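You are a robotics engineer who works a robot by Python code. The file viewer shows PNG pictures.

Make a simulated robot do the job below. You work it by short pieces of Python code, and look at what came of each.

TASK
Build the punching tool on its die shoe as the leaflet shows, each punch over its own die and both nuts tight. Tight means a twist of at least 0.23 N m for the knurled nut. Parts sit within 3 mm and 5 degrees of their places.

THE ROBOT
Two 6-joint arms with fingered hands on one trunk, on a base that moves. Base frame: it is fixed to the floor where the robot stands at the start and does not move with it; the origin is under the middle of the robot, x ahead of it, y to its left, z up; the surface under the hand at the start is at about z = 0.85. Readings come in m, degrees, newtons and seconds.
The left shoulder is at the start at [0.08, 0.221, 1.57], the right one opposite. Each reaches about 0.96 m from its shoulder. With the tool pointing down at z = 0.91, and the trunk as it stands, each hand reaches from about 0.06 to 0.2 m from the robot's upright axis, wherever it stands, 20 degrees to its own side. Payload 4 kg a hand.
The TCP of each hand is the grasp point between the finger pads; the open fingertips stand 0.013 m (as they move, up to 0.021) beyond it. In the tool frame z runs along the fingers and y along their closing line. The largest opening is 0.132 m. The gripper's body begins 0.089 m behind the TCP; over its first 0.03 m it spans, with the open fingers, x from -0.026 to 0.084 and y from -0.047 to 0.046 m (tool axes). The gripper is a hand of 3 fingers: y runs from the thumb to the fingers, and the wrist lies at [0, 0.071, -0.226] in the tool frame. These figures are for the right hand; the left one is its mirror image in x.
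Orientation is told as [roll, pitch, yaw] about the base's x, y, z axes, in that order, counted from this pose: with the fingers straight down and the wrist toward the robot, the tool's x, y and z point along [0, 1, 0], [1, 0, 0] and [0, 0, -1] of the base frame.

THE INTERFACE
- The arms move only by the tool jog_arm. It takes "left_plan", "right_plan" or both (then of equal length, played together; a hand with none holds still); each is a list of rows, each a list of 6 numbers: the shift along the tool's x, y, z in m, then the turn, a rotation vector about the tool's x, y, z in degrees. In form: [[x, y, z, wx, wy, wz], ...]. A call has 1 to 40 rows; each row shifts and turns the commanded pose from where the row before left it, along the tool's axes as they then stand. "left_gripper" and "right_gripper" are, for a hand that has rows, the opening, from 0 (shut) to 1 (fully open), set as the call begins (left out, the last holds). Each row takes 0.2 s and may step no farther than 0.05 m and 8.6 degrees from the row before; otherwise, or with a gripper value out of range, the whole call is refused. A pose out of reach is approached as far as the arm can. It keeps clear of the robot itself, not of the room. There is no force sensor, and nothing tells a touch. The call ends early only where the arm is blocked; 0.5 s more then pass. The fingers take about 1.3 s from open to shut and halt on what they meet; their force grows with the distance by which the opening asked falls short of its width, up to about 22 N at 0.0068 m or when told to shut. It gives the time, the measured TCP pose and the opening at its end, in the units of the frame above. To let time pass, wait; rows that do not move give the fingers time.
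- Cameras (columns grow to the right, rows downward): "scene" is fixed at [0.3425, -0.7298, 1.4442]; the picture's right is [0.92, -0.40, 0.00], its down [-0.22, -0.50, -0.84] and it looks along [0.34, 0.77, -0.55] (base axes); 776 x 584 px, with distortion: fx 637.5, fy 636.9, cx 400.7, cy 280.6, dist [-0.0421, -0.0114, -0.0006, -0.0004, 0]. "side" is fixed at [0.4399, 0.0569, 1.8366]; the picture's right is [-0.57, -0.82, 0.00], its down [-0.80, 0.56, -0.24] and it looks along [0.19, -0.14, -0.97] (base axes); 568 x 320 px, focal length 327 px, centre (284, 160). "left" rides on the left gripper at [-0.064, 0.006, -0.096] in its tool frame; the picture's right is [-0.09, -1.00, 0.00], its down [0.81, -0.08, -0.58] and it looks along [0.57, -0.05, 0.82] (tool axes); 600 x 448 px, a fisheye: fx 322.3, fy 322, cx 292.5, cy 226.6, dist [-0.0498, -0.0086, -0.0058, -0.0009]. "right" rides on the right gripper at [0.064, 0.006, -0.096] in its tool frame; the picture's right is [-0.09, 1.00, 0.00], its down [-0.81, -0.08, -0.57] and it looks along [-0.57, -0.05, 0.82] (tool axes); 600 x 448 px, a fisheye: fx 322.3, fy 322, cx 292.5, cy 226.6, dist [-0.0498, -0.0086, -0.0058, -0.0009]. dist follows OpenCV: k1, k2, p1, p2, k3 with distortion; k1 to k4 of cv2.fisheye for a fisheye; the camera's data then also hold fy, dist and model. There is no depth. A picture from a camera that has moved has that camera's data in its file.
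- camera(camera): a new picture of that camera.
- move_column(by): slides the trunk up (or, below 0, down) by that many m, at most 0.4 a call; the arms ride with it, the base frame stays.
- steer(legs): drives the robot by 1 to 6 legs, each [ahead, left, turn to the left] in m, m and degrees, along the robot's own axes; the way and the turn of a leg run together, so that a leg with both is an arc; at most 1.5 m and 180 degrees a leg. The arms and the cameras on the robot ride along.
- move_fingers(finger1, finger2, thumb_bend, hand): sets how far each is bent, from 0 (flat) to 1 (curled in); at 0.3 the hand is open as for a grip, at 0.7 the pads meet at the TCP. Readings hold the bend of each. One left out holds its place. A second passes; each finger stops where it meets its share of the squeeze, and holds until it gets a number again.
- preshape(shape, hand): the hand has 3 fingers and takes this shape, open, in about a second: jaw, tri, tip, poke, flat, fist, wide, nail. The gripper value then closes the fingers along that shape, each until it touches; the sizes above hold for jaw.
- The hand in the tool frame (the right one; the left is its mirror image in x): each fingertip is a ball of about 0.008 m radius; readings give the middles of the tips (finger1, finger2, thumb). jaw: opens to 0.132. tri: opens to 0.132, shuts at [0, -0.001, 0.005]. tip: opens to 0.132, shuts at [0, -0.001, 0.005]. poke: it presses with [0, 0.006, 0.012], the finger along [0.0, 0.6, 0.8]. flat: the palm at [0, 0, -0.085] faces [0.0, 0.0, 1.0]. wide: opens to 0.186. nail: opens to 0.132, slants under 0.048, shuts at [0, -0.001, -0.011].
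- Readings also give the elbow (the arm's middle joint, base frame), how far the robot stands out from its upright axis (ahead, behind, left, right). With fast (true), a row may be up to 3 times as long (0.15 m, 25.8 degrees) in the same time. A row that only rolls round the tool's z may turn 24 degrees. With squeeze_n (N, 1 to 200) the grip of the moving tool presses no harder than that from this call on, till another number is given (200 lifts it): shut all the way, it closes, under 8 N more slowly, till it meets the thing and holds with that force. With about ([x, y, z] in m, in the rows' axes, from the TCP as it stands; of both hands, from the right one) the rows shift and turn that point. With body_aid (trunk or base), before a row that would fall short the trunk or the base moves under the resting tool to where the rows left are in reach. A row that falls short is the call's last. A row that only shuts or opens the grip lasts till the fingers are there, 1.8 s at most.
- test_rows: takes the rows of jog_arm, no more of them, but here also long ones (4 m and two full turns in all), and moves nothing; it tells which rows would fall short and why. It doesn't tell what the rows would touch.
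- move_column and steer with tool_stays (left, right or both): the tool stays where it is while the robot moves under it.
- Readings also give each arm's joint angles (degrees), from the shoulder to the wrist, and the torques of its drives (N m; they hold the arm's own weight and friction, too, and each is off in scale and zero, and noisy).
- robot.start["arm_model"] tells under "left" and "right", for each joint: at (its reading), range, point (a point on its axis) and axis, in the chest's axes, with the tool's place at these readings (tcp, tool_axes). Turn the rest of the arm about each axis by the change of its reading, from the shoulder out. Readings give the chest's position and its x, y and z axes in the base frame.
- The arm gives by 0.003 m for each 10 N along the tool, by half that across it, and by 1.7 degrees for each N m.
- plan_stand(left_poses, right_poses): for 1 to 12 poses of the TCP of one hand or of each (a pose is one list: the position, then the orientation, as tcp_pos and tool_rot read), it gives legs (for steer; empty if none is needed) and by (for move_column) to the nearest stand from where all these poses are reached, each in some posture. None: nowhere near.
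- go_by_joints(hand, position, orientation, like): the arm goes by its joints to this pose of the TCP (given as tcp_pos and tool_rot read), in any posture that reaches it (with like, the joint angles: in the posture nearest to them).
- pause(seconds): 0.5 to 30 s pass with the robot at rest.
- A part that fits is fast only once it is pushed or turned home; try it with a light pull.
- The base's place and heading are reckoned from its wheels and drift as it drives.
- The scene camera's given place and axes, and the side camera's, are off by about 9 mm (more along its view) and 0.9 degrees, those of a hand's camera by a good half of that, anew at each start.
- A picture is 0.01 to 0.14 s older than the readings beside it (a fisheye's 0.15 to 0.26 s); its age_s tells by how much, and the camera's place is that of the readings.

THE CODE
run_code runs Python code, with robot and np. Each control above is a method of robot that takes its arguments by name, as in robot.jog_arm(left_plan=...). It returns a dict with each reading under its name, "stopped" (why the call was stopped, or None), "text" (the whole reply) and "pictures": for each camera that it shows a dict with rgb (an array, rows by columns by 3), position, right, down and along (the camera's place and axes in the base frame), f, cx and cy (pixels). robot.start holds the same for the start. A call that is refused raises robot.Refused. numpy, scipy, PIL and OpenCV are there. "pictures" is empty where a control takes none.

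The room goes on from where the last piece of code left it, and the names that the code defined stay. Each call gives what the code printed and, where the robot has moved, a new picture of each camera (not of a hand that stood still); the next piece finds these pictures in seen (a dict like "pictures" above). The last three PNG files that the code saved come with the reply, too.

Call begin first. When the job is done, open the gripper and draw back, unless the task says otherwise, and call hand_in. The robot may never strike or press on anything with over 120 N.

Request:
begin()

```text
The code runs in /workdir/runs/start0.
time: 0.0
left_tcp_pos: [0.7284, 0.2203, 1.0393]
left_tool_rot: [0.0, -28.6, 0.0]
left_grip_width: 0.1319
left_shape: jaw
left_bend: [0.3, 0.3, 0.3]
left_fingertips: [[-0.0113, 0.074, 0.004], [0.0115, 0.0741, 0.0052], [0.0009, -0.0751, 0.0039]]
left_joint angles: [0.0, 36.7, 0.0, 56.7, 0.0, -104.5, 0.0]
left_joint torques: [-0.62, 24.29, -2.23, 6.17, 0.12, 0.19, 0.34]
left_elbow: [0.3341, 0.2216, 1.2929]
right_tcp_pos: [0.6234, -0.2934, 0.9844]
right_tool_rot: [0.0, 0.1, 0.0]
right_grip_width: 0.1321
right_shape: jaw
right_bend: [0.3, 0.3, 0.3]
right_fingertips: [[0.012, 0.0743, 0.0051], [-0.0117, 0.0735, 0.0051], [0.0004, -0.0748, 0.0041]]
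right_joint angles: [6.8, 44.8, 0.0, 31.7, -4.8, -116.1, -7.4]
right_joint torques: [-0.67, 21.1, 0.21, 6.61, -0.2, -0.38, -0.13]
right_elbow: [0.3683, -0.2534, 1.3294]
trunk travel left (down, up): [-0.823, 0.017]
robot x, y, heading: [-0.0006, -0.0001, 0.1]
stands out: [0.807, 0.29, 0.292, 0.337]
chest position: [0.0058, -0.0004, 1.5696]
chest axes: [[1.0, 0.0, -0.0037], [0.0, 1.0, 0.0002], [0.0037, -0.0002, 1.0]]
at 0 s; pictures: scene, right, left, side
```

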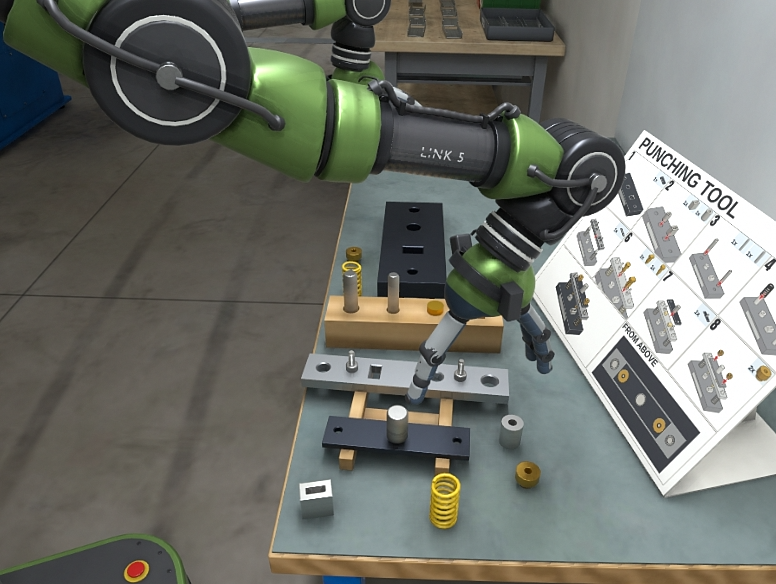

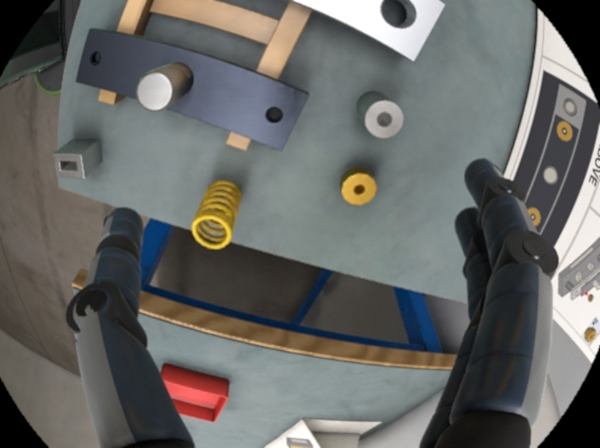

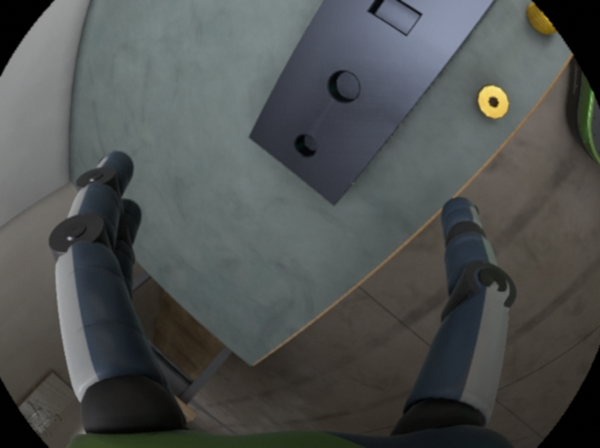

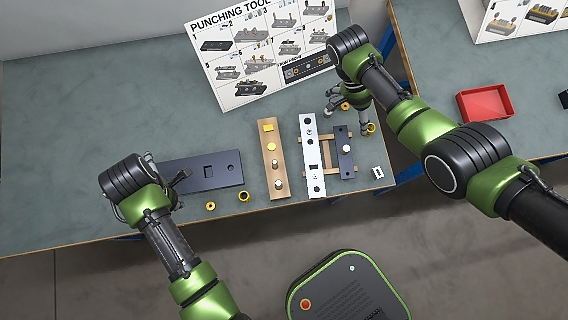

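```python
from PIL import Image
import cv2, os, json
print(os.getcwd())
print(robot.start.keys())
P=robot.start['pictures']
for k,v in P.items():
    print(k,{kk:(vv if kk!='rgb' else vv.shape) for kk,vv in v.items()})
def crop(img,box,s,name):
    im=Image.fromarray(img).crop(box)
    im=im.resize((int(im.width*s),int(im.height*s)),Image.LANCZOS)
    im.save(name)
crop(P['scene']['rgb'],(520,120,776,510),3.5,'a.png')
crop(P['scene']['rgb'],(280,180,580,560),3.5,'b.png')
crop(P['side']['rgb'],(140,0,420,230),4.5,'c.png')
print(robot.start['arm_model'])
```

```text
/workdir/runs/start0
dict_keys(['stopped', 'text', 'time', 'left_tcp_pos', 'left_tool_rot', 'left_grip_width', 'left_shape', 'left_bend', 'left_fingertips', 'left_joint angles', 'left_joint torques', 'left_elbow', 'right_tcp_pos', 'right_tool_rot', 'right_grip_width', 'right_shape', 'right_bend', 'right_fingertips', 'right_joint angles', 'right_joint torques', 'right_elbow', 'trunk travel left (down, up)', 'robot x, y, heading', 'stands out', 'chest position', 'chest axes', 'pictures', 'arm_model'])
scene {'position': array([ 0.3425, -0.7298,  1.4442]), 'right': array([ 0.9151, -0.4032,  0.    ]), 'down': array([-0.2202, -0.4999, -0.8376]), 'along': array([ 0.3377,  0.7665, -0.5463]), 'f': 637.5, 'cx': 400.7, 'cy': 280.6, 'fy': 636.9, 'dist': array([-0.0421, -0.0114, -0.0006, -0.0004,  0.    ]), 'model': 'radial', 'age_s': 0.081, 'rgb': (584, 776, 3)}
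right {'position': array([ 0.63  , -0.2296,  1.0838]), 'right': array([ 0.9956, -0.0937, -0.0019]), 'down': array([-0.0757, -0.8152,  0.5741]), 'along': array([-0.0553, -0.5715, -0.8188]), 'f': 322.3, 'cx': 292.5, 'cy': 226.6, 'fy': 322.0, 'dist': array([-0.0498, -0.0086, -0.0058, -0.0009]), 'model': 'fisheye', 'age_s': 0.255, 'rgb': (448, 600, 3)}
left {'position': array([0.6874, 0.1584, 1.1274]), 'right': array([-0.8751, -0.0918, -0.4751]), 'down': array([-0.3397,  0.8157,  0.4682]), 'along': array([ 0.3446,  0.5712, -0.745 ]), 'f': 322.3, 'cx': 292.5, 'cy': 226.6, 'fy': 322.0, 'dist': array([-0.0498, -0.0086, -0.0058, -0.0009]), 'model': 'fisheye', 'age_s': 0.184, 'rgb': (448, 600, 3)}
side {'position': array([0.4399, 0.0569, 1.8366]), 'right': array([-0.5744, -0.8186,  0.    ]), 'down': array([-0.7953,  0.558 , -0.2369]), 'along': array([ 0.1939, -0.1361, -0.9715]), 'f': 326.9, 'cx': 284.0, 'cy': 160.0, 'age_s': 0.093, 'rgb': (320, 568, 3)}
{'left': {'at': [0.0, 36.66, 0.0, 56.67, 0.0, -104.54, -0.01], 'range': [[-107.0, 107.0], [-66.0, 124.0], [0.0, 0.0], [2.0, 147.0], [-164.0, 164.0], [-115.0, 115.0], [-172.0, 172.0]], 'point': [[0.0738, 0.2212, 0.104], [0.0741, 0.2212, 0.0004], [0.1416, 0.2211, -0.0896], [0.3295, 0.2211, -0.2768], [0.4411, 0.2211, -0.308], [0.6732, 0.2211, -0.2936], [0.6599, 0.2211, -0.3623]], 'axis': [[-0.0037, 0.0002, 1.0], [-0.0001, -1.0, 0.0002], [0.0, 0.0, 0.0], [-0.0001, -1.0, 0.0002], [-0.9981, 0.0, -0.0618], [0.0, -1.0, 0.0001], [0.1907, 0.0001, 0.9816]], 'slides': [False, False, False, False, False, False, False], 'tcp': [0.7208, 0.221, -0.5252], 'tool_axes': [[0.0001, 1.0, -0.0002], [0.8746, 0.0, 0.4849], [0.4849, -0.0002, -0.8746]]}, 'right': {'at': [6.81, 44.75, 0.0, 31.72, -4.85, -116.06, -7.37], 'range': [[-107.0, 107.0], [-66.0, 124.0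], [0.0, 0.0], [2.0, 147.0], [-164.0, 164.0], [-115.0, 115.0], [-172.0, 172.0]], 'point': [[0.0738, -0.2205, 0.1041], [0.0741, -0.2205, 0.0005], [0.1531, -0.2299, -0.0791], [0.3639, -0.2551, -0.238], [0.461, -0.2666, -0.3002], [0.6857, -0.2935, -0.3537], [0.6411, -0.2935, -0.4076]], 'axis': [[0.0037, -0.0002, -1.0], [-0.1186, -0.9929, -0.0002], [0.0, 0.0, 0.0], [-0.1186, -0.9929, -0.0002], [0.9663, -0.1154, -0.2303], [-0.0988, -0.9917, 0.082], [-0.6381, -0.0001, -0.77]], 'slides': [False, False, False, False, False, False, False], 'tcp': [0.6164, -0.2935, -0.5798], 'tool_axes': [[0.0, 1.0, -0.0001], [1.0, 0.0, 0.0061], [0.0061, -0.0001, -1.0]]}}
at 0 s; pictures: a.png, b.png, c.png
```

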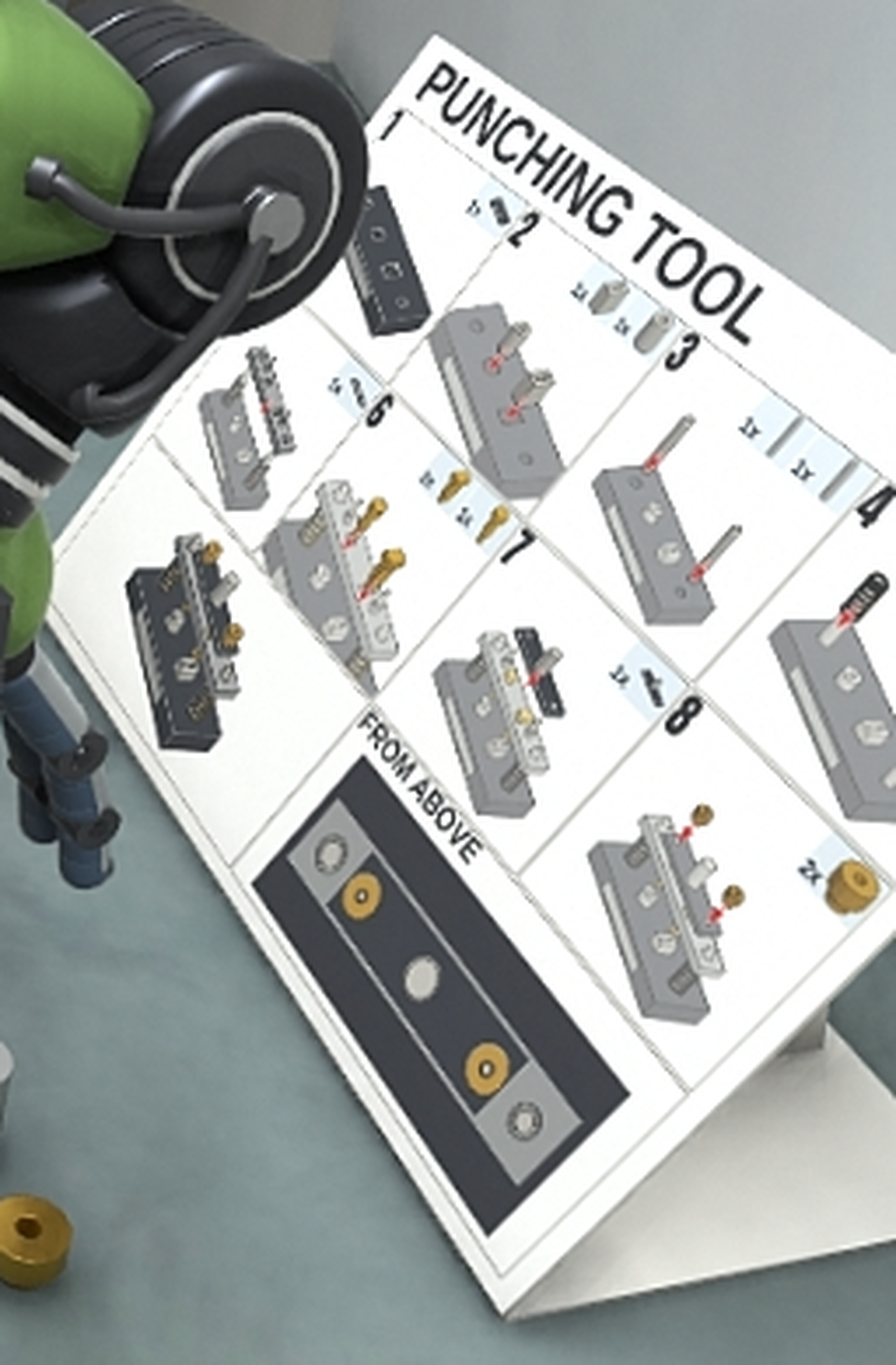

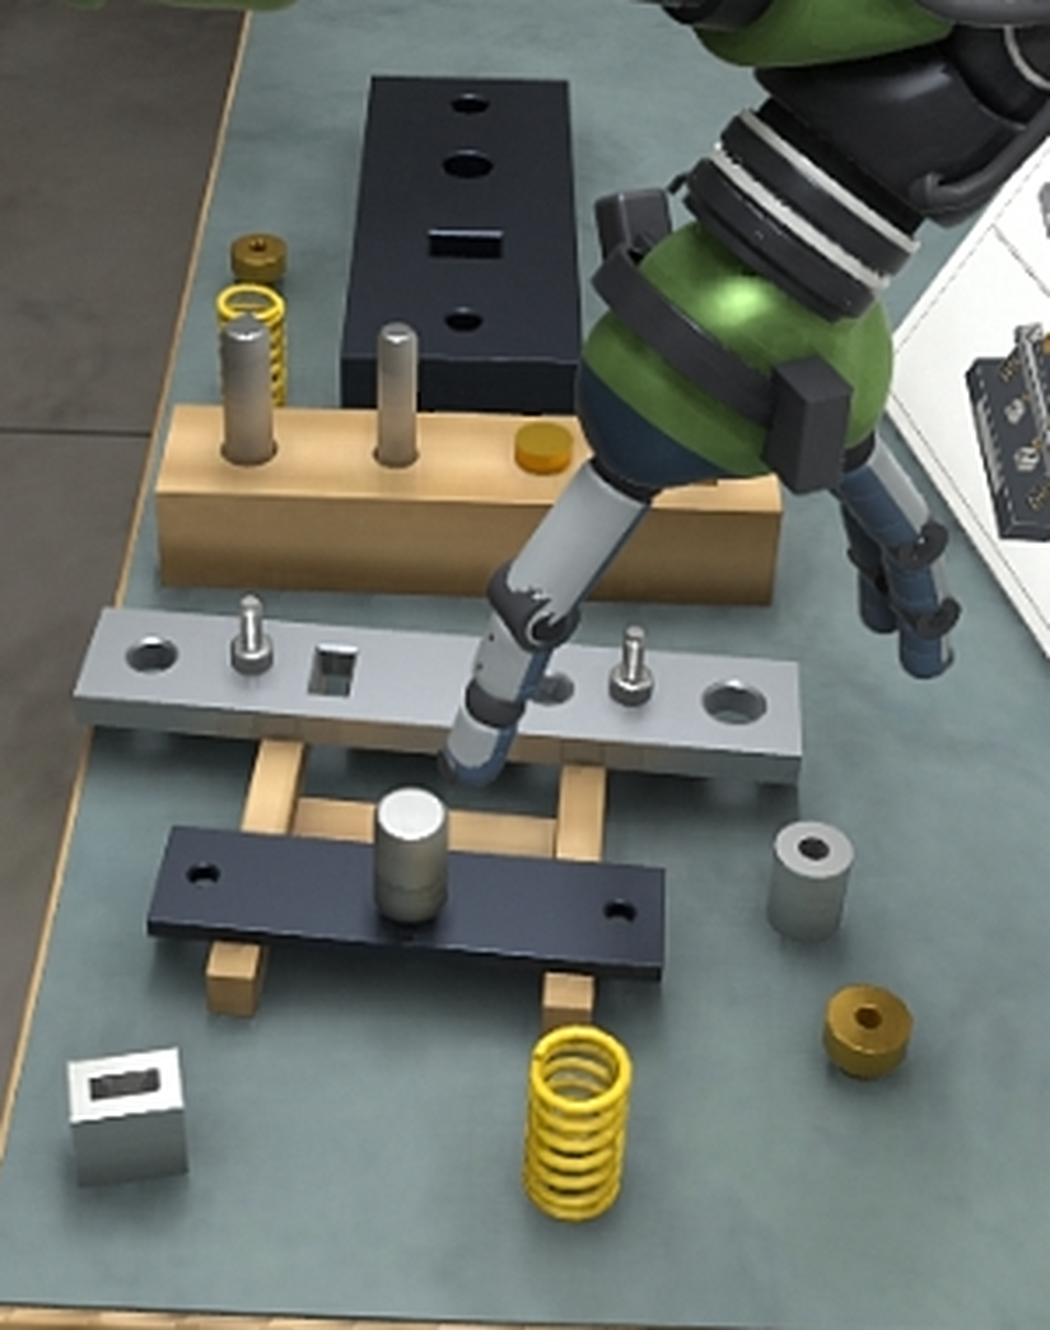

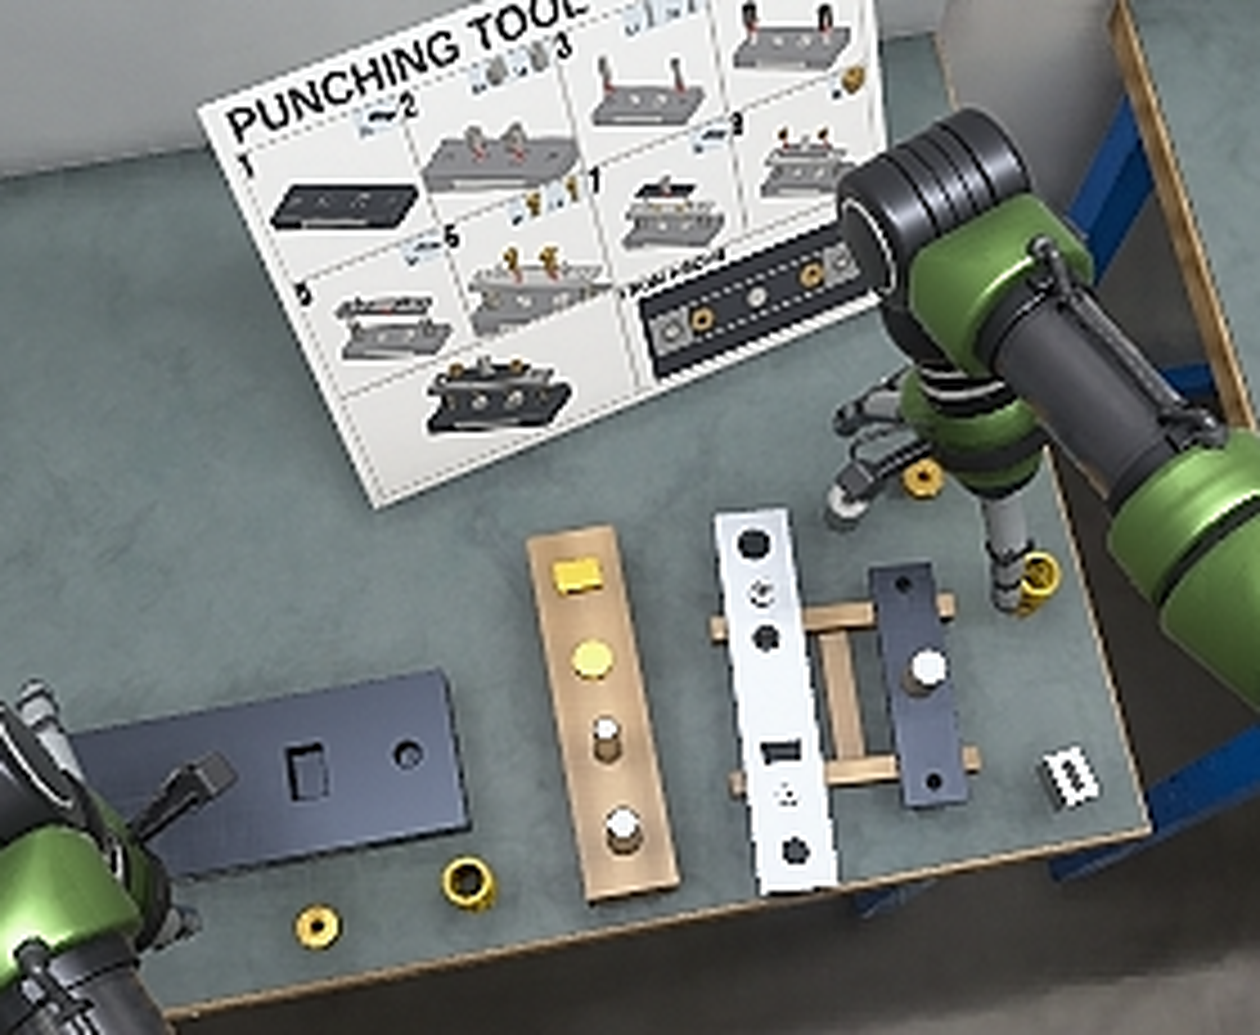

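```python
import time
lib = r'''
import numpy as np, cv2
from PIL import Image, ImageDraw
from scipy.spatial.transform import Rotation as Rot
R0=np.array([[0,1,0],[1,0,0],[0,0,-1.]]).T
def rpy2R(r): return Rot.from_euler('xyz',r,degrees=True).as_matrix()@R0
def R2rpy(R): return Rot.from_matrix(R@R0.T).as_euler('xyz',degrees=True)
def camR(c): 
    M=np.array([c['right'],c['down'],c['along']]).T
    u,s,vt=np.linalg.svd(M); return u@vt
def Kof(c): return np.array([[c['f'],0,c['cx']],[0,c.get('fy',c['f']),c['cy']],[0,0,1.]])
def undist(c,uv):
    uv=np.array(uv,float).reshape(-1,1,2)
    if c.get('model')=='fisheye': n=cv2.fisheye.undistortPoints(uv,Kof(c),np.array(c['dist'],float))
    else: n=cv2.undistortPoints(uv,Kof(c),np.array(c.get('dist',np.zeros(5)),float))
    return n.reshape(-1,2)
def rays(c,uv):
    n=undist(c,uv); d=np.c_[n,np.ones(len(n))]@camR(c).T
    return d/np.linalg.norm(d,axis=1)[:,None]
def onz(c,uv,z):
    d=rays(c,uv); p=np.array(c['position']); t=(z-p[2])/d[:,2]
    return (p+d*t[:,None]).squeeze()
def projc(c,X):
    X=np.atleast_2d(X)
    if c.get('model')=='fisheye':
        r=np.hypot(X[:,0],X[:,1])+1e-12; th=np.arctan2(r,X[:,2]); k=c['dist']
        td=th*(1+k[0]*th**2+k[1]*th**4+k[2]*th**6+k[3]*th**8)
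        x=X[:,0]/r*td; y=X[:,1]/r*td
    else:
        x=X[:,0]/X[:,2]; y=X[:,1]/X[:,2]; k=c.get('dist',np.zeros(5)); r2=x*x+y*y
        g=1+k[0]*r2+k[1]*r2**2+k[4]*r2**3
        x,y=x*g+2*k[2]*x*y+k[3]*(r2+2*x*x), y*g+k[2]*(r2+2*y*y)+2*k[3]*x*y
    return np.c_[c['f']*x+c['cx'],c.get('fy',c['f'])*y+c['cy']]
def proj(c,X):
    return projc(c,(np.atleast_2d(X)-np.array(c['position']))@camR(c))
def tri(obs):
    A=np.zeros((3,3));b=np.zeros(3);L=[]
    for c,uv in obs:
        d=rays(c,uv)[0];p=np.array(c['position']);M=np.eye(3)-np.outer(d,d);A+=M;b+=M@p;L.append((M,p))
    X=np.linalg.solve(A,b)
    return X,[round(float(np.linalg.norm(M@(X-p))),4) for M,p in L]
def crop(img,box,s,name,grid=0,gain=1.0,gamma=1.0):
    if isinstance(img,dict): img=img['rgb']
    if gain!=1 or gamma!=1: img=(np.clip((img/255.*gain),0,1)**gamma*255).astype(np.uint8)
    im=Image.fromarray(img).crop(box)
    im=im.resize((int(im.width*s),int(im.height*s)),Image.BICUBIC)
    if grid:
        d=ImageDraw.Draw(im)
        for x in range((box[0]//grid+1)*grid,box[2],grid):
            X=(x+.5-box[0])*s; d.line([(X,0),(X,8)],fill=(255,0,0)); d.text((X+2,8),str(x),fill=(255,0,0))
        for y in range((box[1]//grid+1)*grid,box[3],grid):
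            Y=(y+.5-box[1])*s; d.line([(0,Y),(8,Y)],fill=(255,0,0)); d.text((10,Y-5),str(y),fill=(255,0,0))
            for x in range((box[0]//grid+1)*grid,box[2],grid):
                X=(x+.5-box[0])*s; d.ellipse([X-1,Y-1,X+1,Y+1],fill=(255,0,0))
    if name: im.save(name)
    return im
'''
open('lib.py','w').write(lib); exec(lib)
np.set_printoptions(precision=4,suppress=True,linewidth=160)
S=P['scene'];D=P['side'];Rr=P['right'];L=P['left']
def s_(x,y): return (280+x/3.5-.5,180+y/3.5-.5)
def d_(x,y): return (140+x/4.5-.5,y/4.5-.5)
pts={'shoe near hole':[(S,s_(463,320)),(D,d_(407,753))],
'shoe rect':[(S,s_(466,243)),(D,d_(307,772)),(L,(395,13))],
'shoe round':[(S,s_(467,164)),(L,(344,86))],
'shoe far':[(S,s_(469,103)),(L,(306,145))],
'nutA':[(S,s_(258,246)),(D,d_(317,927)),(L,(493,102))],
'springA':[(S,s_(250,300)),(D,d_(467,882))],
'pillar big':[(S,s_(244,324)),(D,d_(623,825))],
'pillar small':[(S,s_(398,330)),(D,d_(605,730))],
'punch round':[(S,s_(544,438)),(D,d_(592,660))],
'holder small':[(S,s_(152,654)),(D,d_(796,851))],
'holder big':[(S,s_(735,702)),(D,d_(753,544)),(Rr,(398,11))],
'top hole1':[(S,s_(203,874)),(D,d_(934,781)),(Rr,(95,58))],
'top hole2':[(S,s_(620,910)),(D,d_(903,583)),(Rr,(274,115))],
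'shank':[(S,s_(411,813)),(D,d_(928,667)),(Rr,(154,91))],
'rect die':[(S,s_(125,1083)),(D,d_(1071,775)),(Rr,(68,165))],
'round die':[(S,s_(814,848)),(Rr,(384,119))],
'nutB':[(S,s_(868,1016)),(D,d_(923,478)),(Rr,(359,189))],
'springB':[(S,s_(581,1065)),(D,d_(1040,573)),(Rr,(212,232))],
'table corner':[(S,(270,553)),(D,d_(1146,830))],
}
for k,v in pts.items(): print(k,*tri(v))
for uv in [(200,105),(378,508)]: print(onz(D,d_(*uv),0.85))
print(onz(S,(665,497),0.85))
```

```text
shoe near hole [0.7083 0.0664 0.8901] [0.0045, 0.0045]
shoe rect [0.7364 0.1279 0.8911] [0.0062, 0.0057, 0.0012]
shoe round [0.7693 0.1939 0.8963] [0.0041, 0.0041]
shoe far [0.7942 0.2484 0.9006] [0.0055, 0.0055]
nutA [0.6494 0.1763 0.8837] [0.0033, 0.007, 0.0046]
springA [0.6094 0.0803 0.918 ] [0.0046, 0.0046]
pillar big [ 0.5746 -0.0159  0.97  ] [0.0041, 0.0041]
pillar small [ 0.6298 -0.0408  0.9672] [0.0046, 0.0046]
punch round [ 0.6839 -0.0663  0.9157] [0.0043, 0.0043]
holder small [ 0.5053 -0.1035  0.8926] [0.0013, 0.0013]
holder big [ 0.6952 -0.2103  0.885 ] [0.0027, 0.0045, 0.0041]
top hole1 [ 0.4903 -0.2097  0.8816] [0.0018, 0.0021, 0.0035]
top hole2 [ 0.6125 -0.2789  0.8808] [0.0006, 0.0037, 0.0038]
shank [ 0.5513 -0.2441  0.9177] [0.0014, 0.0036, 0.0039]
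rect die [ 0.44   -0.2855  0.8867] [0.0016, 0.0029, 0.0034]
round die [ 0.6825 -0.2874  0.8896] [0.0, 0.0]
nutB [ 0.6689 -0.343   0.8709] [0.0014, 0.0054, 0.0045]
springB [ 0.5613 -0.3486  0.9068] [0.0002, 0.0035, 0.0034]
table corner [ 0.3796 -0.3139  0.8477] [0.0024, 0.0024]
[ 1.2356 -0.0785  0.85  ]
[ 0.878  -0.0124  0.85  ]
[ 0.8027 -0.4278  0.85  ]
at 0 s; pictures: none, as the robot has not moved
```

```python
lib2 = r'''
from scipy.optimize import least_squares
AM=robot.start['arm_model']
def fk(h,q,chest=None,full=False):
    m=AM[h]; T=np.eye(4); pts=[]
    for i in range(7):
        a=np.array(m['axis'][i]); p=np.array(m['point'][i])
        pts.append(T[:3,:3]@p+T[:3,3])
        if np.linalg.norm(a)<.5: continue
        R=Rot.from_rotvec(a/np.linalg.norm(a)*np.radians(q[i]-m['at'][i])).as_matrix()
        M=np.eye(4);M[:3,:3]=R;M[:3,3]=p-R@p; T=T@M
    p=T[:3,:3]@np.array(m['tcp'])+T[:3,3]; R=T[:3,:3]@np.array(m['tool_axes']).T
    cp,cR=chest if chest is not None else (np.array(ST['chest position']),np.array(ST['chest axes']).T)
    if full: return cp+cR@p,cR@R,np.array([cp+cR@x for x in pts])
    return cp+cR@p,cR@R
IDX=[0,1,3,4,5,6]
def ik(h,p,R,q0,chest=None,lim=True):
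    rg=np.array(AM[h]['range'])[IDX]
    def full(x): q=np.zeros(7);q[IDX]=x;return q
    def f(x):
        pp,RR=fk(h,full(x),chest); return np.r_[(pp-p)*3,Rot.from_matrix(RR@R.T).as_rotvec()]
    x0=np.clip(np.array(q0,float)[IDX],rg[:,0]+.1,rg[:,1]-.1)
    if lim: r=least_squares(f,x0,bounds=(rg[:,0],rg[:,1]),x_scale=50,max_nfev=40)
    else: r=least_squares(f,x0,x_scale=50,max_nfev=40)
    return full(r.x),float(np.linalg.norm(r.fun))
'''
ST=dict(robot.start)
open('lib2.py','w').write(lib2); exec(lib2)
print(fk('right',ST['right_joint angles']))
def scan(h,p,chest):
    out=[]
    for yaw in range(-180,180,20):
        R=rpy2R([0,0,yaw]); sols=[]
        for q0 in ([0,45,0,40,0,-80,yaw],[0,45,0,40,0,-80,-yaw],[0,45,0,40,150,60,0],[0,45,0,40,-150,60,0]):
            q,e=ik(h,np.array(p),R,q0,chest)
            if e<2e-3 and not any(np.abs(q-s).max()<2 for s in sols): sols.append(q)
        print(yaw,[np.round(s[IDX]).astype(int).tolist() for s in sols])
for dz in (0,-0.2):
    ch=(np.array([0.006,0,1.57+dz]),np.eye(3))
    print('dz',dz); scan('right',[0.6,-0.2,0.92],ch)
```

```text
(array([ 0.6203, -0.2935,  0.9879]), array([[-0.0003,  1.    ,  0.0023],
       [ 1.    ,  0.0003,  0.0013],
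       [ 0.0013,  0.0023, -1.    ]]))
dz 0
-180 []
-160 [[0, 12, 73, 17, -48, 152], [0, 12, 73, -163, 48, -28]]
-140 [[3, 14, 70, 31, -57, 126], [3, 14, 70, -149, 57, -54]]
-120 [[5, 18, 65, 39, -69, 105], [5, 18, 65, -141, 69, -75]]
-100 [[6, 22, 58, 41, -80, 87], [6, 22, 58, -139, 80, -93]]
-80 [[5, 28, 50, 38, -90, 70], [5, 28, 50, -142, 90, -110]]
-60 [[4, 34, 40, 32, -97, 53], [4, 34, 40, -148, 97, -127]]
-40 [[2, 40, 27, 23, -101, 35], [2, 40, 27, -157, 101, -145]]
-20 []
0 []
20 []
40 [[-7, 42, 24, -21, -100, -31], [-7, 42, 24, 159, 100, 149]]
60 [[-8, 35, 37, -31, -98, -49], [-8, 35, 37, 149, 98, 131]]
80 [[-10, 29, 48, -37, -92, -66], [-10, 29, 48, 143, 92, 113]]
100 [[-10, 23, 56, -40, -82, -83], [-10, 23, 56, 140, 82, 97]]
120 [[-10, 19, 64, -39, -71, -101], [-10, 19, 64, 141, 71, 79]]
140 [[-8, 15, 69, -34, -60, -121], [-8, 15, 69, 146, 60, 59]]
160 [[-6, 12, 73, -21, -50, -146], [-6, 12, 73, 159, 50, 34]]
dz -0.2
-180 []
-160 [[0, 15, 103, 13, -80, 162]]
-140 [[3, 17, 100, 26, -86, 143], [3, 17, 100, -154, 86, -37]]
-120 [[5, 19, 96, 36, -95, 125], [5, 19, 96, -144, 95, -55]]
-100 [[6, 23, 91, 42, -106, 109], [6, 23, 91, -138, 106, -71]]
-80 []
-60 []
-40 []
-20 []
0 []
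20 []
40 []
60 []
80 []
100 [[-10, 24, 90, -42, -108, -106], [-10, 24, 90, 138, 108, 74]]
120 [[-10, 20, 95, -37, -97, -121], [-10, 20, 95, 143, 97, 58]]
140 [[-8, 17, 100, -29, -88, -138], [-8, 17, 100, 151, 88, 42]]
160 [[-6, 15, 103, -16, -81, -157], [-6, 15, 103, 164, 81, 23]]
at 0 s; pictures: none, as the robot has not moved
```

```python
lib3 = r'''
LOG=globals().get('LOG',[])
def upd(r):
    for k,v in r.items():
        if k not in('pictures','text'): ST[k]=v
    if r.get('stopped'): print('STOPPED:',r['stopped'])
    return r
def pose(h): return np.array(ST[h+'_tcp_pos'],float),rpy2R(ST[h+'_tool_rot'])
def show(h):
    print(h,'t',ST['time'],'p',ST[h+'_tcp_pos'],'r',ST[h+'_tool_rot'],'w',ST[h+'_grip_width'],'q',ST[h+'_joint angles'],'tq',ST[h+'_joint torques'])
def poses2rows(p,R,poses):
    rows=[]
    for pp,RR in poses:
        rows.append(np.r_[R.T@(pp-p),np.degrees(Rot.from_matrix(R.T@RR).as_rotvec())].tolist()); p,R=pp,RR
    return rows
def interp(p,R,p1,R1,ds=0.025,da=6,nmin=1):
    rv=Rot.from_matrix(R1@R.T).as_rotvec()
    n=max(nmin,int(np.ceil(np.linalg.norm(p1-p)/ds)),int(np.ceil(np.degrees(np.linalg.norm(rv))/da)))
    return [(p+(p1-p)*(i/n),Rot.from_rotvec(rv*i/n).as_matrix()@R) for i in range(1,n+1)]
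def jog(h,rows,g=None,**kw):
    r=None
    for i in range(0,len(rows),40):
        a={h+'_plan':rows[i:i+40]}
        if g is not None and i==0: a[h+'_gripper']=float(g)
        r=upd(robot.jog_arm(**a,**kw))
        if r.get('stopped'): break
    return r
def chk(h,poses,verbose=False):
    q=np.array(ST[h+'_joint angles'],float); rg=np.array(AM[h]['range']); worst=1e9; step=0
    for p,R in poses:
        q1,e=ik(h,p,R,q,lim=False); step=max(step,np.abs(q1-q).max()); q=q1
        m=np.minimum(q-rg[:,0],rg[:,1]-q)[IDX].min()
        if e>5e-3: m=-99
        worst=min(worst,m)
        if verbose: print(p,np.round(q,0),round(m,1))
    return worst,q,step
def path(h,wps,ds=0.025,da=6):
    p,R=pose(h); out=[]
    for p1,R1 in wps:
        p1=p if p1 is None else np.array(p1,float)
        R1=R if R1 is None else (rpy2R(R1) if np.ndim(R1)==1 else R1)
        out+=interp(p,R,p1,R1,ds,da); p,R=p1,R1
    return out
def go(h,wps,g=None,ds=0.025,da=6,minm=0.5,**kw):
    ps=path(h,wps,ds,da); w,q,st=chk(h,ps)
    if w<minm: raise Exception('joint margin %.1f, q end %s'%(w,np.round(q)))
    return jog(h,poses2rows(*pose(h),ps),g,**kw)
def jpath(h,q1,dq=5):
    q0=np.array(ST[h+'_joint angles'],float); q1=np.array(q1,float)
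    n=int(np.ceil(np.abs(q1-q0).max()/dq))
    while True:
        ps=[fk(h,q0+(q1-q0)*i/n) for i in range(n+1)]
        rows=np.array(poses2rows(*ps[0],ps[1:]))
        if np.linalg.norm(rows[:,:3],axis=1).max()<0.04 and np.linalg.norm(rows[:,3:],axis=1).max()<8: return ps,rows.tolist()
        n+=1
def snap(cam,tag=''):
    r=upd(robot.camera(camera=cam)); c=dict(r['pictures'][cam]); c['cam']=cam; c['tag']=tag
    c['st']={k:v for k,v in ST.items() if k not in('pictures','text','arm_model')}; c['id']=len(LOG); LOG.append(c); return c
'''
open('lib3.py','w').write(lib3); exec(lib3)
print('leaflet TL',tri([(S,(644,130)),(D,d_(200,105))]))
r=robot.camera(camera='right'); print(r.keys()); print(r['text'])
for rpy in ([0,-25,0],):
  pass
# candidate: yaw 85, tilted forward
def tiltR(yaw,tilt,az):
    # tool at yaw, its z leaned by tilt toward azimuth az
    ax=np.array([np.sin(np.radians(az)),-np.cos(np.radians(az)),0])
    return Rot.from_rotvec(ax*np.radians(tilt)).as_matrix()@rpy2R([0,0,yaw])
Rt=tiltR(80,20,-10); print(Rt)
q,e=ik('right',np.array([0.76,-0.24,1.08]),Rt,[0,30,0,60,-30,-80,-70]); print(q,e)
ps,rows=jpath('right',q)
for p,R in ps: print(p,R[:,2])
```

```text
leaflet TL (array([ 1.0297, -0.0457,  1.1165]), [0.0077, 0.0077])
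dict_keys(['stopped', 'text', 'taken', 'pictures'])
taken
[[-0.9254  0.1736  0.3368]
 [ 0.1632  0.9848 -0.0594]
 [-0.342   0.     -0.9397]]
[ -5.9229  41.3363   0.      51.4462 -43.6751 -87.6798 -66.9128] 2.8073924399651665e-10
[ 0.6203 -0.2935  0.9879] [ 0.0023  0.0013 -1.    ]
[ 0.6361 -0.2906  0.9906] [ 0.0579 -0.0029 -0.9983]
[ 0.6512 -0.2872  0.9945] [ 0.1084 -0.0044 -0.9941]
[ 0.6658 -0.2833  0.9994] [ 0.1534 -0.0038 -0.9882]
[ 0.6795 -0.279   1.0053] [ 0.1927 -0.0021 -0.9813]
[ 0.6925 -0.2743  1.0121] [ 0.2263 -0.0001 -0.9741]
[ 0.7046 -0.2695  1.0197] [ 0.2544  0.0011 -0.9671]
[ 0.7159 -0.2644  1.028 ] [ 0.2772  0.0005 -0.9608]
[ 0.7263 -0.2593  1.0371] [ 0.2955 -0.0027 -0.9554]
[ 0.7359 -0.2543  1.0468] [ 0.3097 -0.0096 -0.9508]
[ 0.7446 -0.2493  1.0572] [ 0.3208 -0.021  -0.9469]
[ 0.7527 -0.2445  1.0682] [ 0.3296 -0.0374 -0.9434]
[ 0.76 -0.24  1.08] [ 0.3368 -0.0594 -0.9397]
at 0 s; pictures: none, as the robot has not moved
```

```python
r=jog('right',rows); show('right'); print(r['text'])
c=snap('right'); crop(c,(0,0,600,448),2.5,'a.png')
```

```text
right t 3.6 p [0.7612, -0.2391, 1.0784] r [-19.8, 0.2, 80.1] w 0.1321 q [-6.0, 40.6, 0.0, 53.0, -43.8, -88.3, -67.4] tq [0.4, 21.32, 0.77, 8.12, -0.63, 0.16, -0.21]
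time: 3.6
left_tcp_pos: [0.7284, 0.2205, 1.0392]
left_tool_rot: [0.0, -28.4, 0.0]
left_grip_width: 0.1319
left_shape: jaw
left_bend: [0.3, 0.3, 0.3]
left_fingertips: [[-0.0113, 0.074, 0.004], [0.0115, 0.0741, 0.0052], [0.0009, -0.0751, 0.0039]]
left_joint angles: [0.0, 36.7, 0.0, 56.6, 0.0, -104.6, 0.0]
left_joint torques: [-1.24, 23.38, -1.81, 5.99, 0.09, 0.28, 0.36]
left_elbow: [0.3341, 0.2216, 1.2929]
right_tcp_pos: [0.7612, -0.2391, 1.0784]
right_tool_rot: [-19.8, 0.2, 80.1]
right_grip_width: 0.1321
right_shape: jaw
right_bend: [0.3, 0.3, 0.3]
right_fingertips: [[0.012, 0.0743, 0.0051], [-0.0117, 0.0735, 0.0051], [0.0004, -0.0748, 0.0041]]
right_joint angles: [-6.0, 40.6, 0.0, 53.0, -43.8, -88.3, -67.4]
right_joint torques: [0.4, 21.32, 0.77, 8.12, -0.63, 0.16, -0.21]
right_elbow: [0.3497, -0.1903, 1.3081]
right joints allow a turn about the tool's z of: [250.0, -90.0]
trunk travel left (down, up): [-0.823, 0.017]
robot x, y, heading: [-0.0006, -0.0001, 0.1]
stands out: [0.807, 0.29, 0.293, 0.327]
chest position: [0.0055, 0.0011, 1.5701]
chest axes: [[1.0, 0.0, -0.0038], [0.0, 1.0, -0.0002], [0.0038, 0.0002, 1.0]]
at 4 s; pictures: scene, right, side, a.png
```

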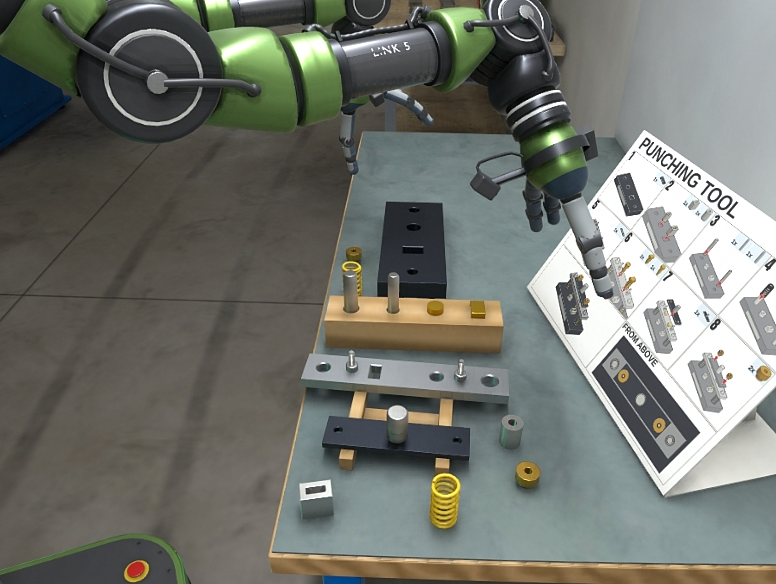

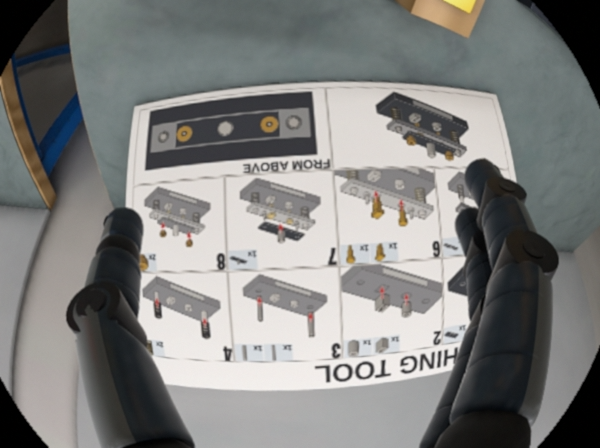

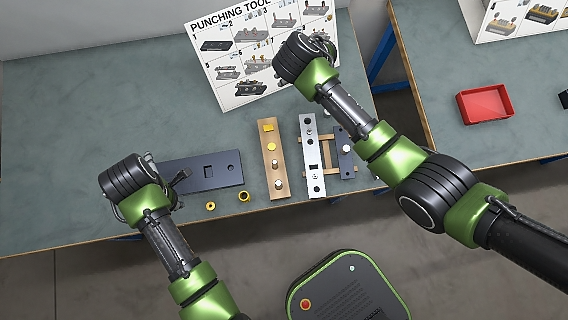

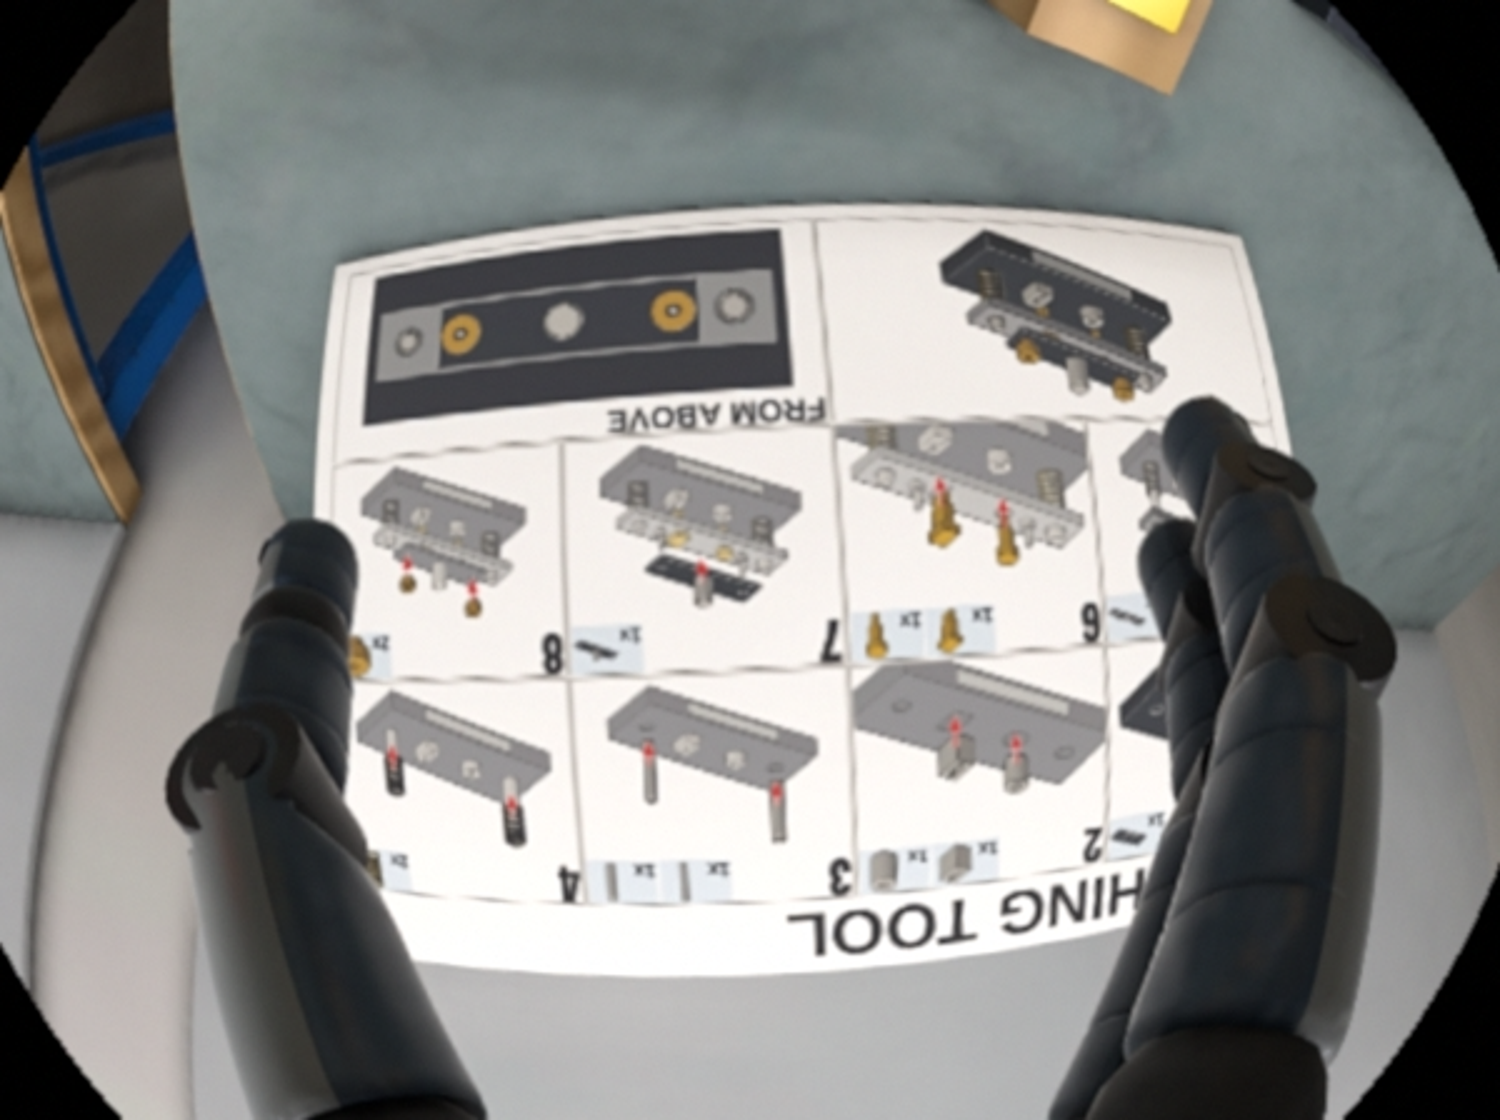

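```python
A0=np.array([0.878,-0.012,0.85]); ux=np.array([0.803,-0.428,0.85])-A0; ux/=np.linalg.norm(ux)
uy=np.array([1.0297,-0.0457,1.1165])-A0; uy-=ux*(uy@ux); uy/=np.linalg.norm(uy); un=np.cross(ux,uy); print(ux,uy,un)
def rectify(c,O,ex,ey,w,h,res):
    xs=np.arange(0,w,res); ys=np.arange(0,h,res)
    X=O+xs[None,:,None]*ex+ys[:,None,None]*ey
    uv=proj(c,X.reshape(-1,3)).reshape(len(ys),len(xs),2).astype(np.float32)
    return cv2.remap(c['rgb'],uv[...,0],uv[...,1],cv2.INTER_CUBIC)
def leaf(u,v,d): return A0+ux*u+uy*v+un*d
cs=[]
for u,v in ((0.12,0.2),(0.3,0.2)):
    p=leaf(u,v,0.07); print(p)
    go('right',[(p,tiltR(80,25,-10))]); upd(robot.pause(seconds=0.5)); cs.append(snap('right','leaf')); show('right')
for i,c in enumerate(cs):
    Image.fromarray(rectify(c,leaf(-0.02,0.33,0),ux,-uy,0.46,0.35,0.0003)).save('ab'[i]+'.png')
```

```text
[-0.1774 -0.9841  0.    ] [ 0.4954 -0.0893  0.864 ] [-0.8503  0.1533  0.5034]
[ 0.8963 -0.1372  1.058 ]
Traceback (most recent call last):
  File "code6", line 13, in <module>
    go('right',[(p,tiltR(80,25,-10))]); upd(robot.pause(seconds=0.5)); cs.append(snap('right','leaf')); show('right')
    ~~^^^^^^^^^^^^^^^^^^^^^^^^^^^^^^^^
Exception: joint margin -99.0, q end [-12.  61.   0.  12. -48. -69. -43.]
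at 4 s; pictures: none, as the robot has not moved
```

```python
for tl in (30,35,40):
  for u,v in ((0.12,0.19),(0.3,0.19)):
    ps=path('right',[(leaf(u,v,0.075),tiltR(90,tl,-10))]); print(tl,u,chk('right',ps))
cs=[]
for u,v in ((0.13,0.19),(0.29,0.19)):
    p=leaf(u,v,0.075); print(p)
    go('right',[(p,tiltR(85,38,-10))]); upd(robot.pause(seconds=0.5)); cs.append(snap('right','leaf')); show('right')
for i,c in enumerate(cs):
    Image.fromarray(rectify(c,leaf(-0.02,0.33,0),ux,-uy,0.46,0.35,0.0003)).save('ab'[i]+'.png')
```

```text
30 0.12 (-99, array([-13.302 ,  58.8867,   0.    ,  12.107 , -56.6506, -63.3296, -42.6887]), np.float64(18.7936011295227))
30 0.3 (-99, array([  0.5025,  57.6492,   0.    ,  12.107 , -58.0634, -54.9318, -50.37  ]), np.float64(12.246426624540371))
35 0.12 (-99, array([-13.8117,  57.8126,   0.    ,  12.1082, -60.5814, -61.9536, -37.1553]), np.float64(21.77969815694069))
35 0.3 (-99, array([  0.1943,  56.4253,   0.    ,  12.1082, -62.573 , -52.9258, -43.7817]), np.float64(19.582312702478458))
40 0.12 (-99, array([-14.3099,  56.6561,   0.    ,  12.1081, -64.8219, -60.8365, -31.2729]), np.float64(13.218621377237199))
40 0.3 (-99, array([ -0.1114,  55.0815,   0.    ,  12.1078, -67.7213, -51.2285, -36.499 ]), np.float64(14.512803927356371))
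[ 0.8853 -0.1454  1.0519]
Traceback (most recent call last):
  File "code7", line 8, in <module>
    go('right',[(p,tiltR(85,38,-10))]); upd(robot.pause(seconds=0.5)); cs.append(snap('right','leaf')); show('right')
    ~~^^^^^^^^^^^^^^^^^^^^^^^^^^^^^^^^
Exception: joint margin -99.0, q end [-13.  57.   0.  12. -60. -63. -32.]
at 4 s; pictures: none, as the robot has not moved
```

```python
for z in (0.15,0.25,0.35): print(z,onz(D,[(350,248),(383,270),(288,295),(412,320)],z))
q,e=ik('right',np.array([0.52,-0.22,1.10]),tiltR(110,15,0),ST['right_joint angles']); print(q,e)
ps,rowsR=jpath('right',q); print(min(p[2] for p,R in ps))
ql,e=ik('left',np.array([0.50,0.30,1.12]),tiltR(-110,15,0),[0,20,0,80,40,-90,100]); print(ql,e)
psl,rowsL=jpath('left',ql)
for p,R in psl: print(p,R[:,2])
Image.fromarray(rectify(LOG[0],leaf(-0.02,0.33,0),ux,-uy,0.46,0.35,0.0003)).save('a.png')
```

```text
0.15 [[ 0.2181 -0.1893  0.15  ]
 [ 0.0426 -0.2579  0.15  ]
 [ 0.2167  0.1899  0.15  ]
 [-0.2119 -0.2277  0.15  ]]
0.25 [[ 0.2313 -0.1747  0.25  ]
 [ 0.0661 -0.2393  0.25  ]
 [ 0.2299  0.182   0.25  ]
 [-0.1732 -0.2108  0.25  ]]
0.35 [[ 0.2444 -0.1601  0.35  ]
 [ 0.0897 -0.2206  0.35  ]
 [ 0.2431  0.1741  0.35  ]
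 [-0.1346 -0.1939  0.35  ]]
[ -10.4217    0.4167    0.      115.6242  -41.9492  -92.0224 -105.1788] 1.5545123402244103e-09
1.0694848665505252
[ 48.6928 -32.7076   0.     126.8788  37.6358 -36.5746 172.    ] 0.7378158165845496
[0.7241 0.222  1.042 ] [ 0.4802 -0.0003 -0.8772]
[0.7217 0.241  1.0352] [ 0.5067  0.0505 -0.8607]
[0.7177 0.2599 1.0289] [ 0.5258  0.1024 -0.8445]
[0.7122 0.2784 1.0229] [ 0.5374  0.1547 -0.829 ]
[0.7052 0.2965 1.0173] [ 0.5418  0.2065 -0.8148]
[0.6968 0.314  1.0121] [ 0.539   0.2569 -0.8022]
[0.687  0.3308 1.0071] [ 0.5294  0.3051 -0.7916]
[0.6759 0.3468 1.0023] [ 0.5136  0.3502 -0.7834]
[0.6636 0.3618 0.9977] [ 0.492   0.3915 -0.7776]
[0.6503 0.3758 0.9933] [ 0.4655  0.4282 -0.7747]
[0.636  0.3885 0.9891] [ 0.4347  0.4596 -0.7745]
[0.621  0.4001 0.9851] [ 0.4006  0.4853 -0.7773]
[0.6053 0.4103 0.9812] [ 0.364   0.5047 -0.7828]
[0.5892 0.4191 0.9776] [ 0.3261  0.5175 -0.7912]
[0.5728 0.4265 0.9741] [ 0.2878  0.5235 -0.802 ]
[0.5563 0.4325 0.9709] [ 0.2502  0.5225 -0.8151]
[0.5398 0.4371 0.9681] [ 0.2143  0.5147 -0.8302]
[0.5236 0.4403 0.9656] [ 0.1811  0.5002 -0.8468]
[0.5077 0.4421 0.9635] [ 0.1515  0.4792 -0.8645]
[0.4924 0.4427 0.9619] [ 0.1265  0.4524 -0.8829]
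[0.4777 0.4421 0.9609] [ 0.1069  0.4201 -0.9012]
[0.4638 0.4403 0.9605] [ 0.0933  0.3831 -0.919 ]
[0.4507 0.4376 0.9609] [ 0.0863  0.3421 -0.9357]
[0.4387 0.4341 0.9621] [ 0.0863  0.2981 -0.9507]
[0.4276 0.4298 0.9641] [ 0.0937  0.2519 -0.9632]
[0.4176 0.425  0.9671] [ 0.1086  0.2046 -0.9728]
[0.4086 0.4197 0.9711] [ 0.1309  0.157  -0.9789]
[0.4007 0.4142 0.9763] [ 0.1605  0.1104 -0.9809]
[0.3939 0.4086 0.9826] [ 0.197   0.0656 -0.9782]
[0.388  0.403  0.9901] [ 0.2398  0.0236 -0.9706]
[0.383  0.3976 0.9989] [ 0.2884 -0.0145 -0.9574]
[0.3788 0.3925 1.0089] [ 0.342  -0.048  -0.9385]
[0.3752 0.3879 1.0203] [ 0.3995 -0.0761 -0.9136]
[0.3722 0.3838 1.033 ] [ 0.46   -0.0981 -0.8825]
[0.3696 0.3804 1.047 ] [ 0.5223 -0.1135 -0.8452]
[0.3673 0.3776 1.0623] [ 0.5853 -0.1219 -0.8016]
at 4 s; pictures: a.png
```

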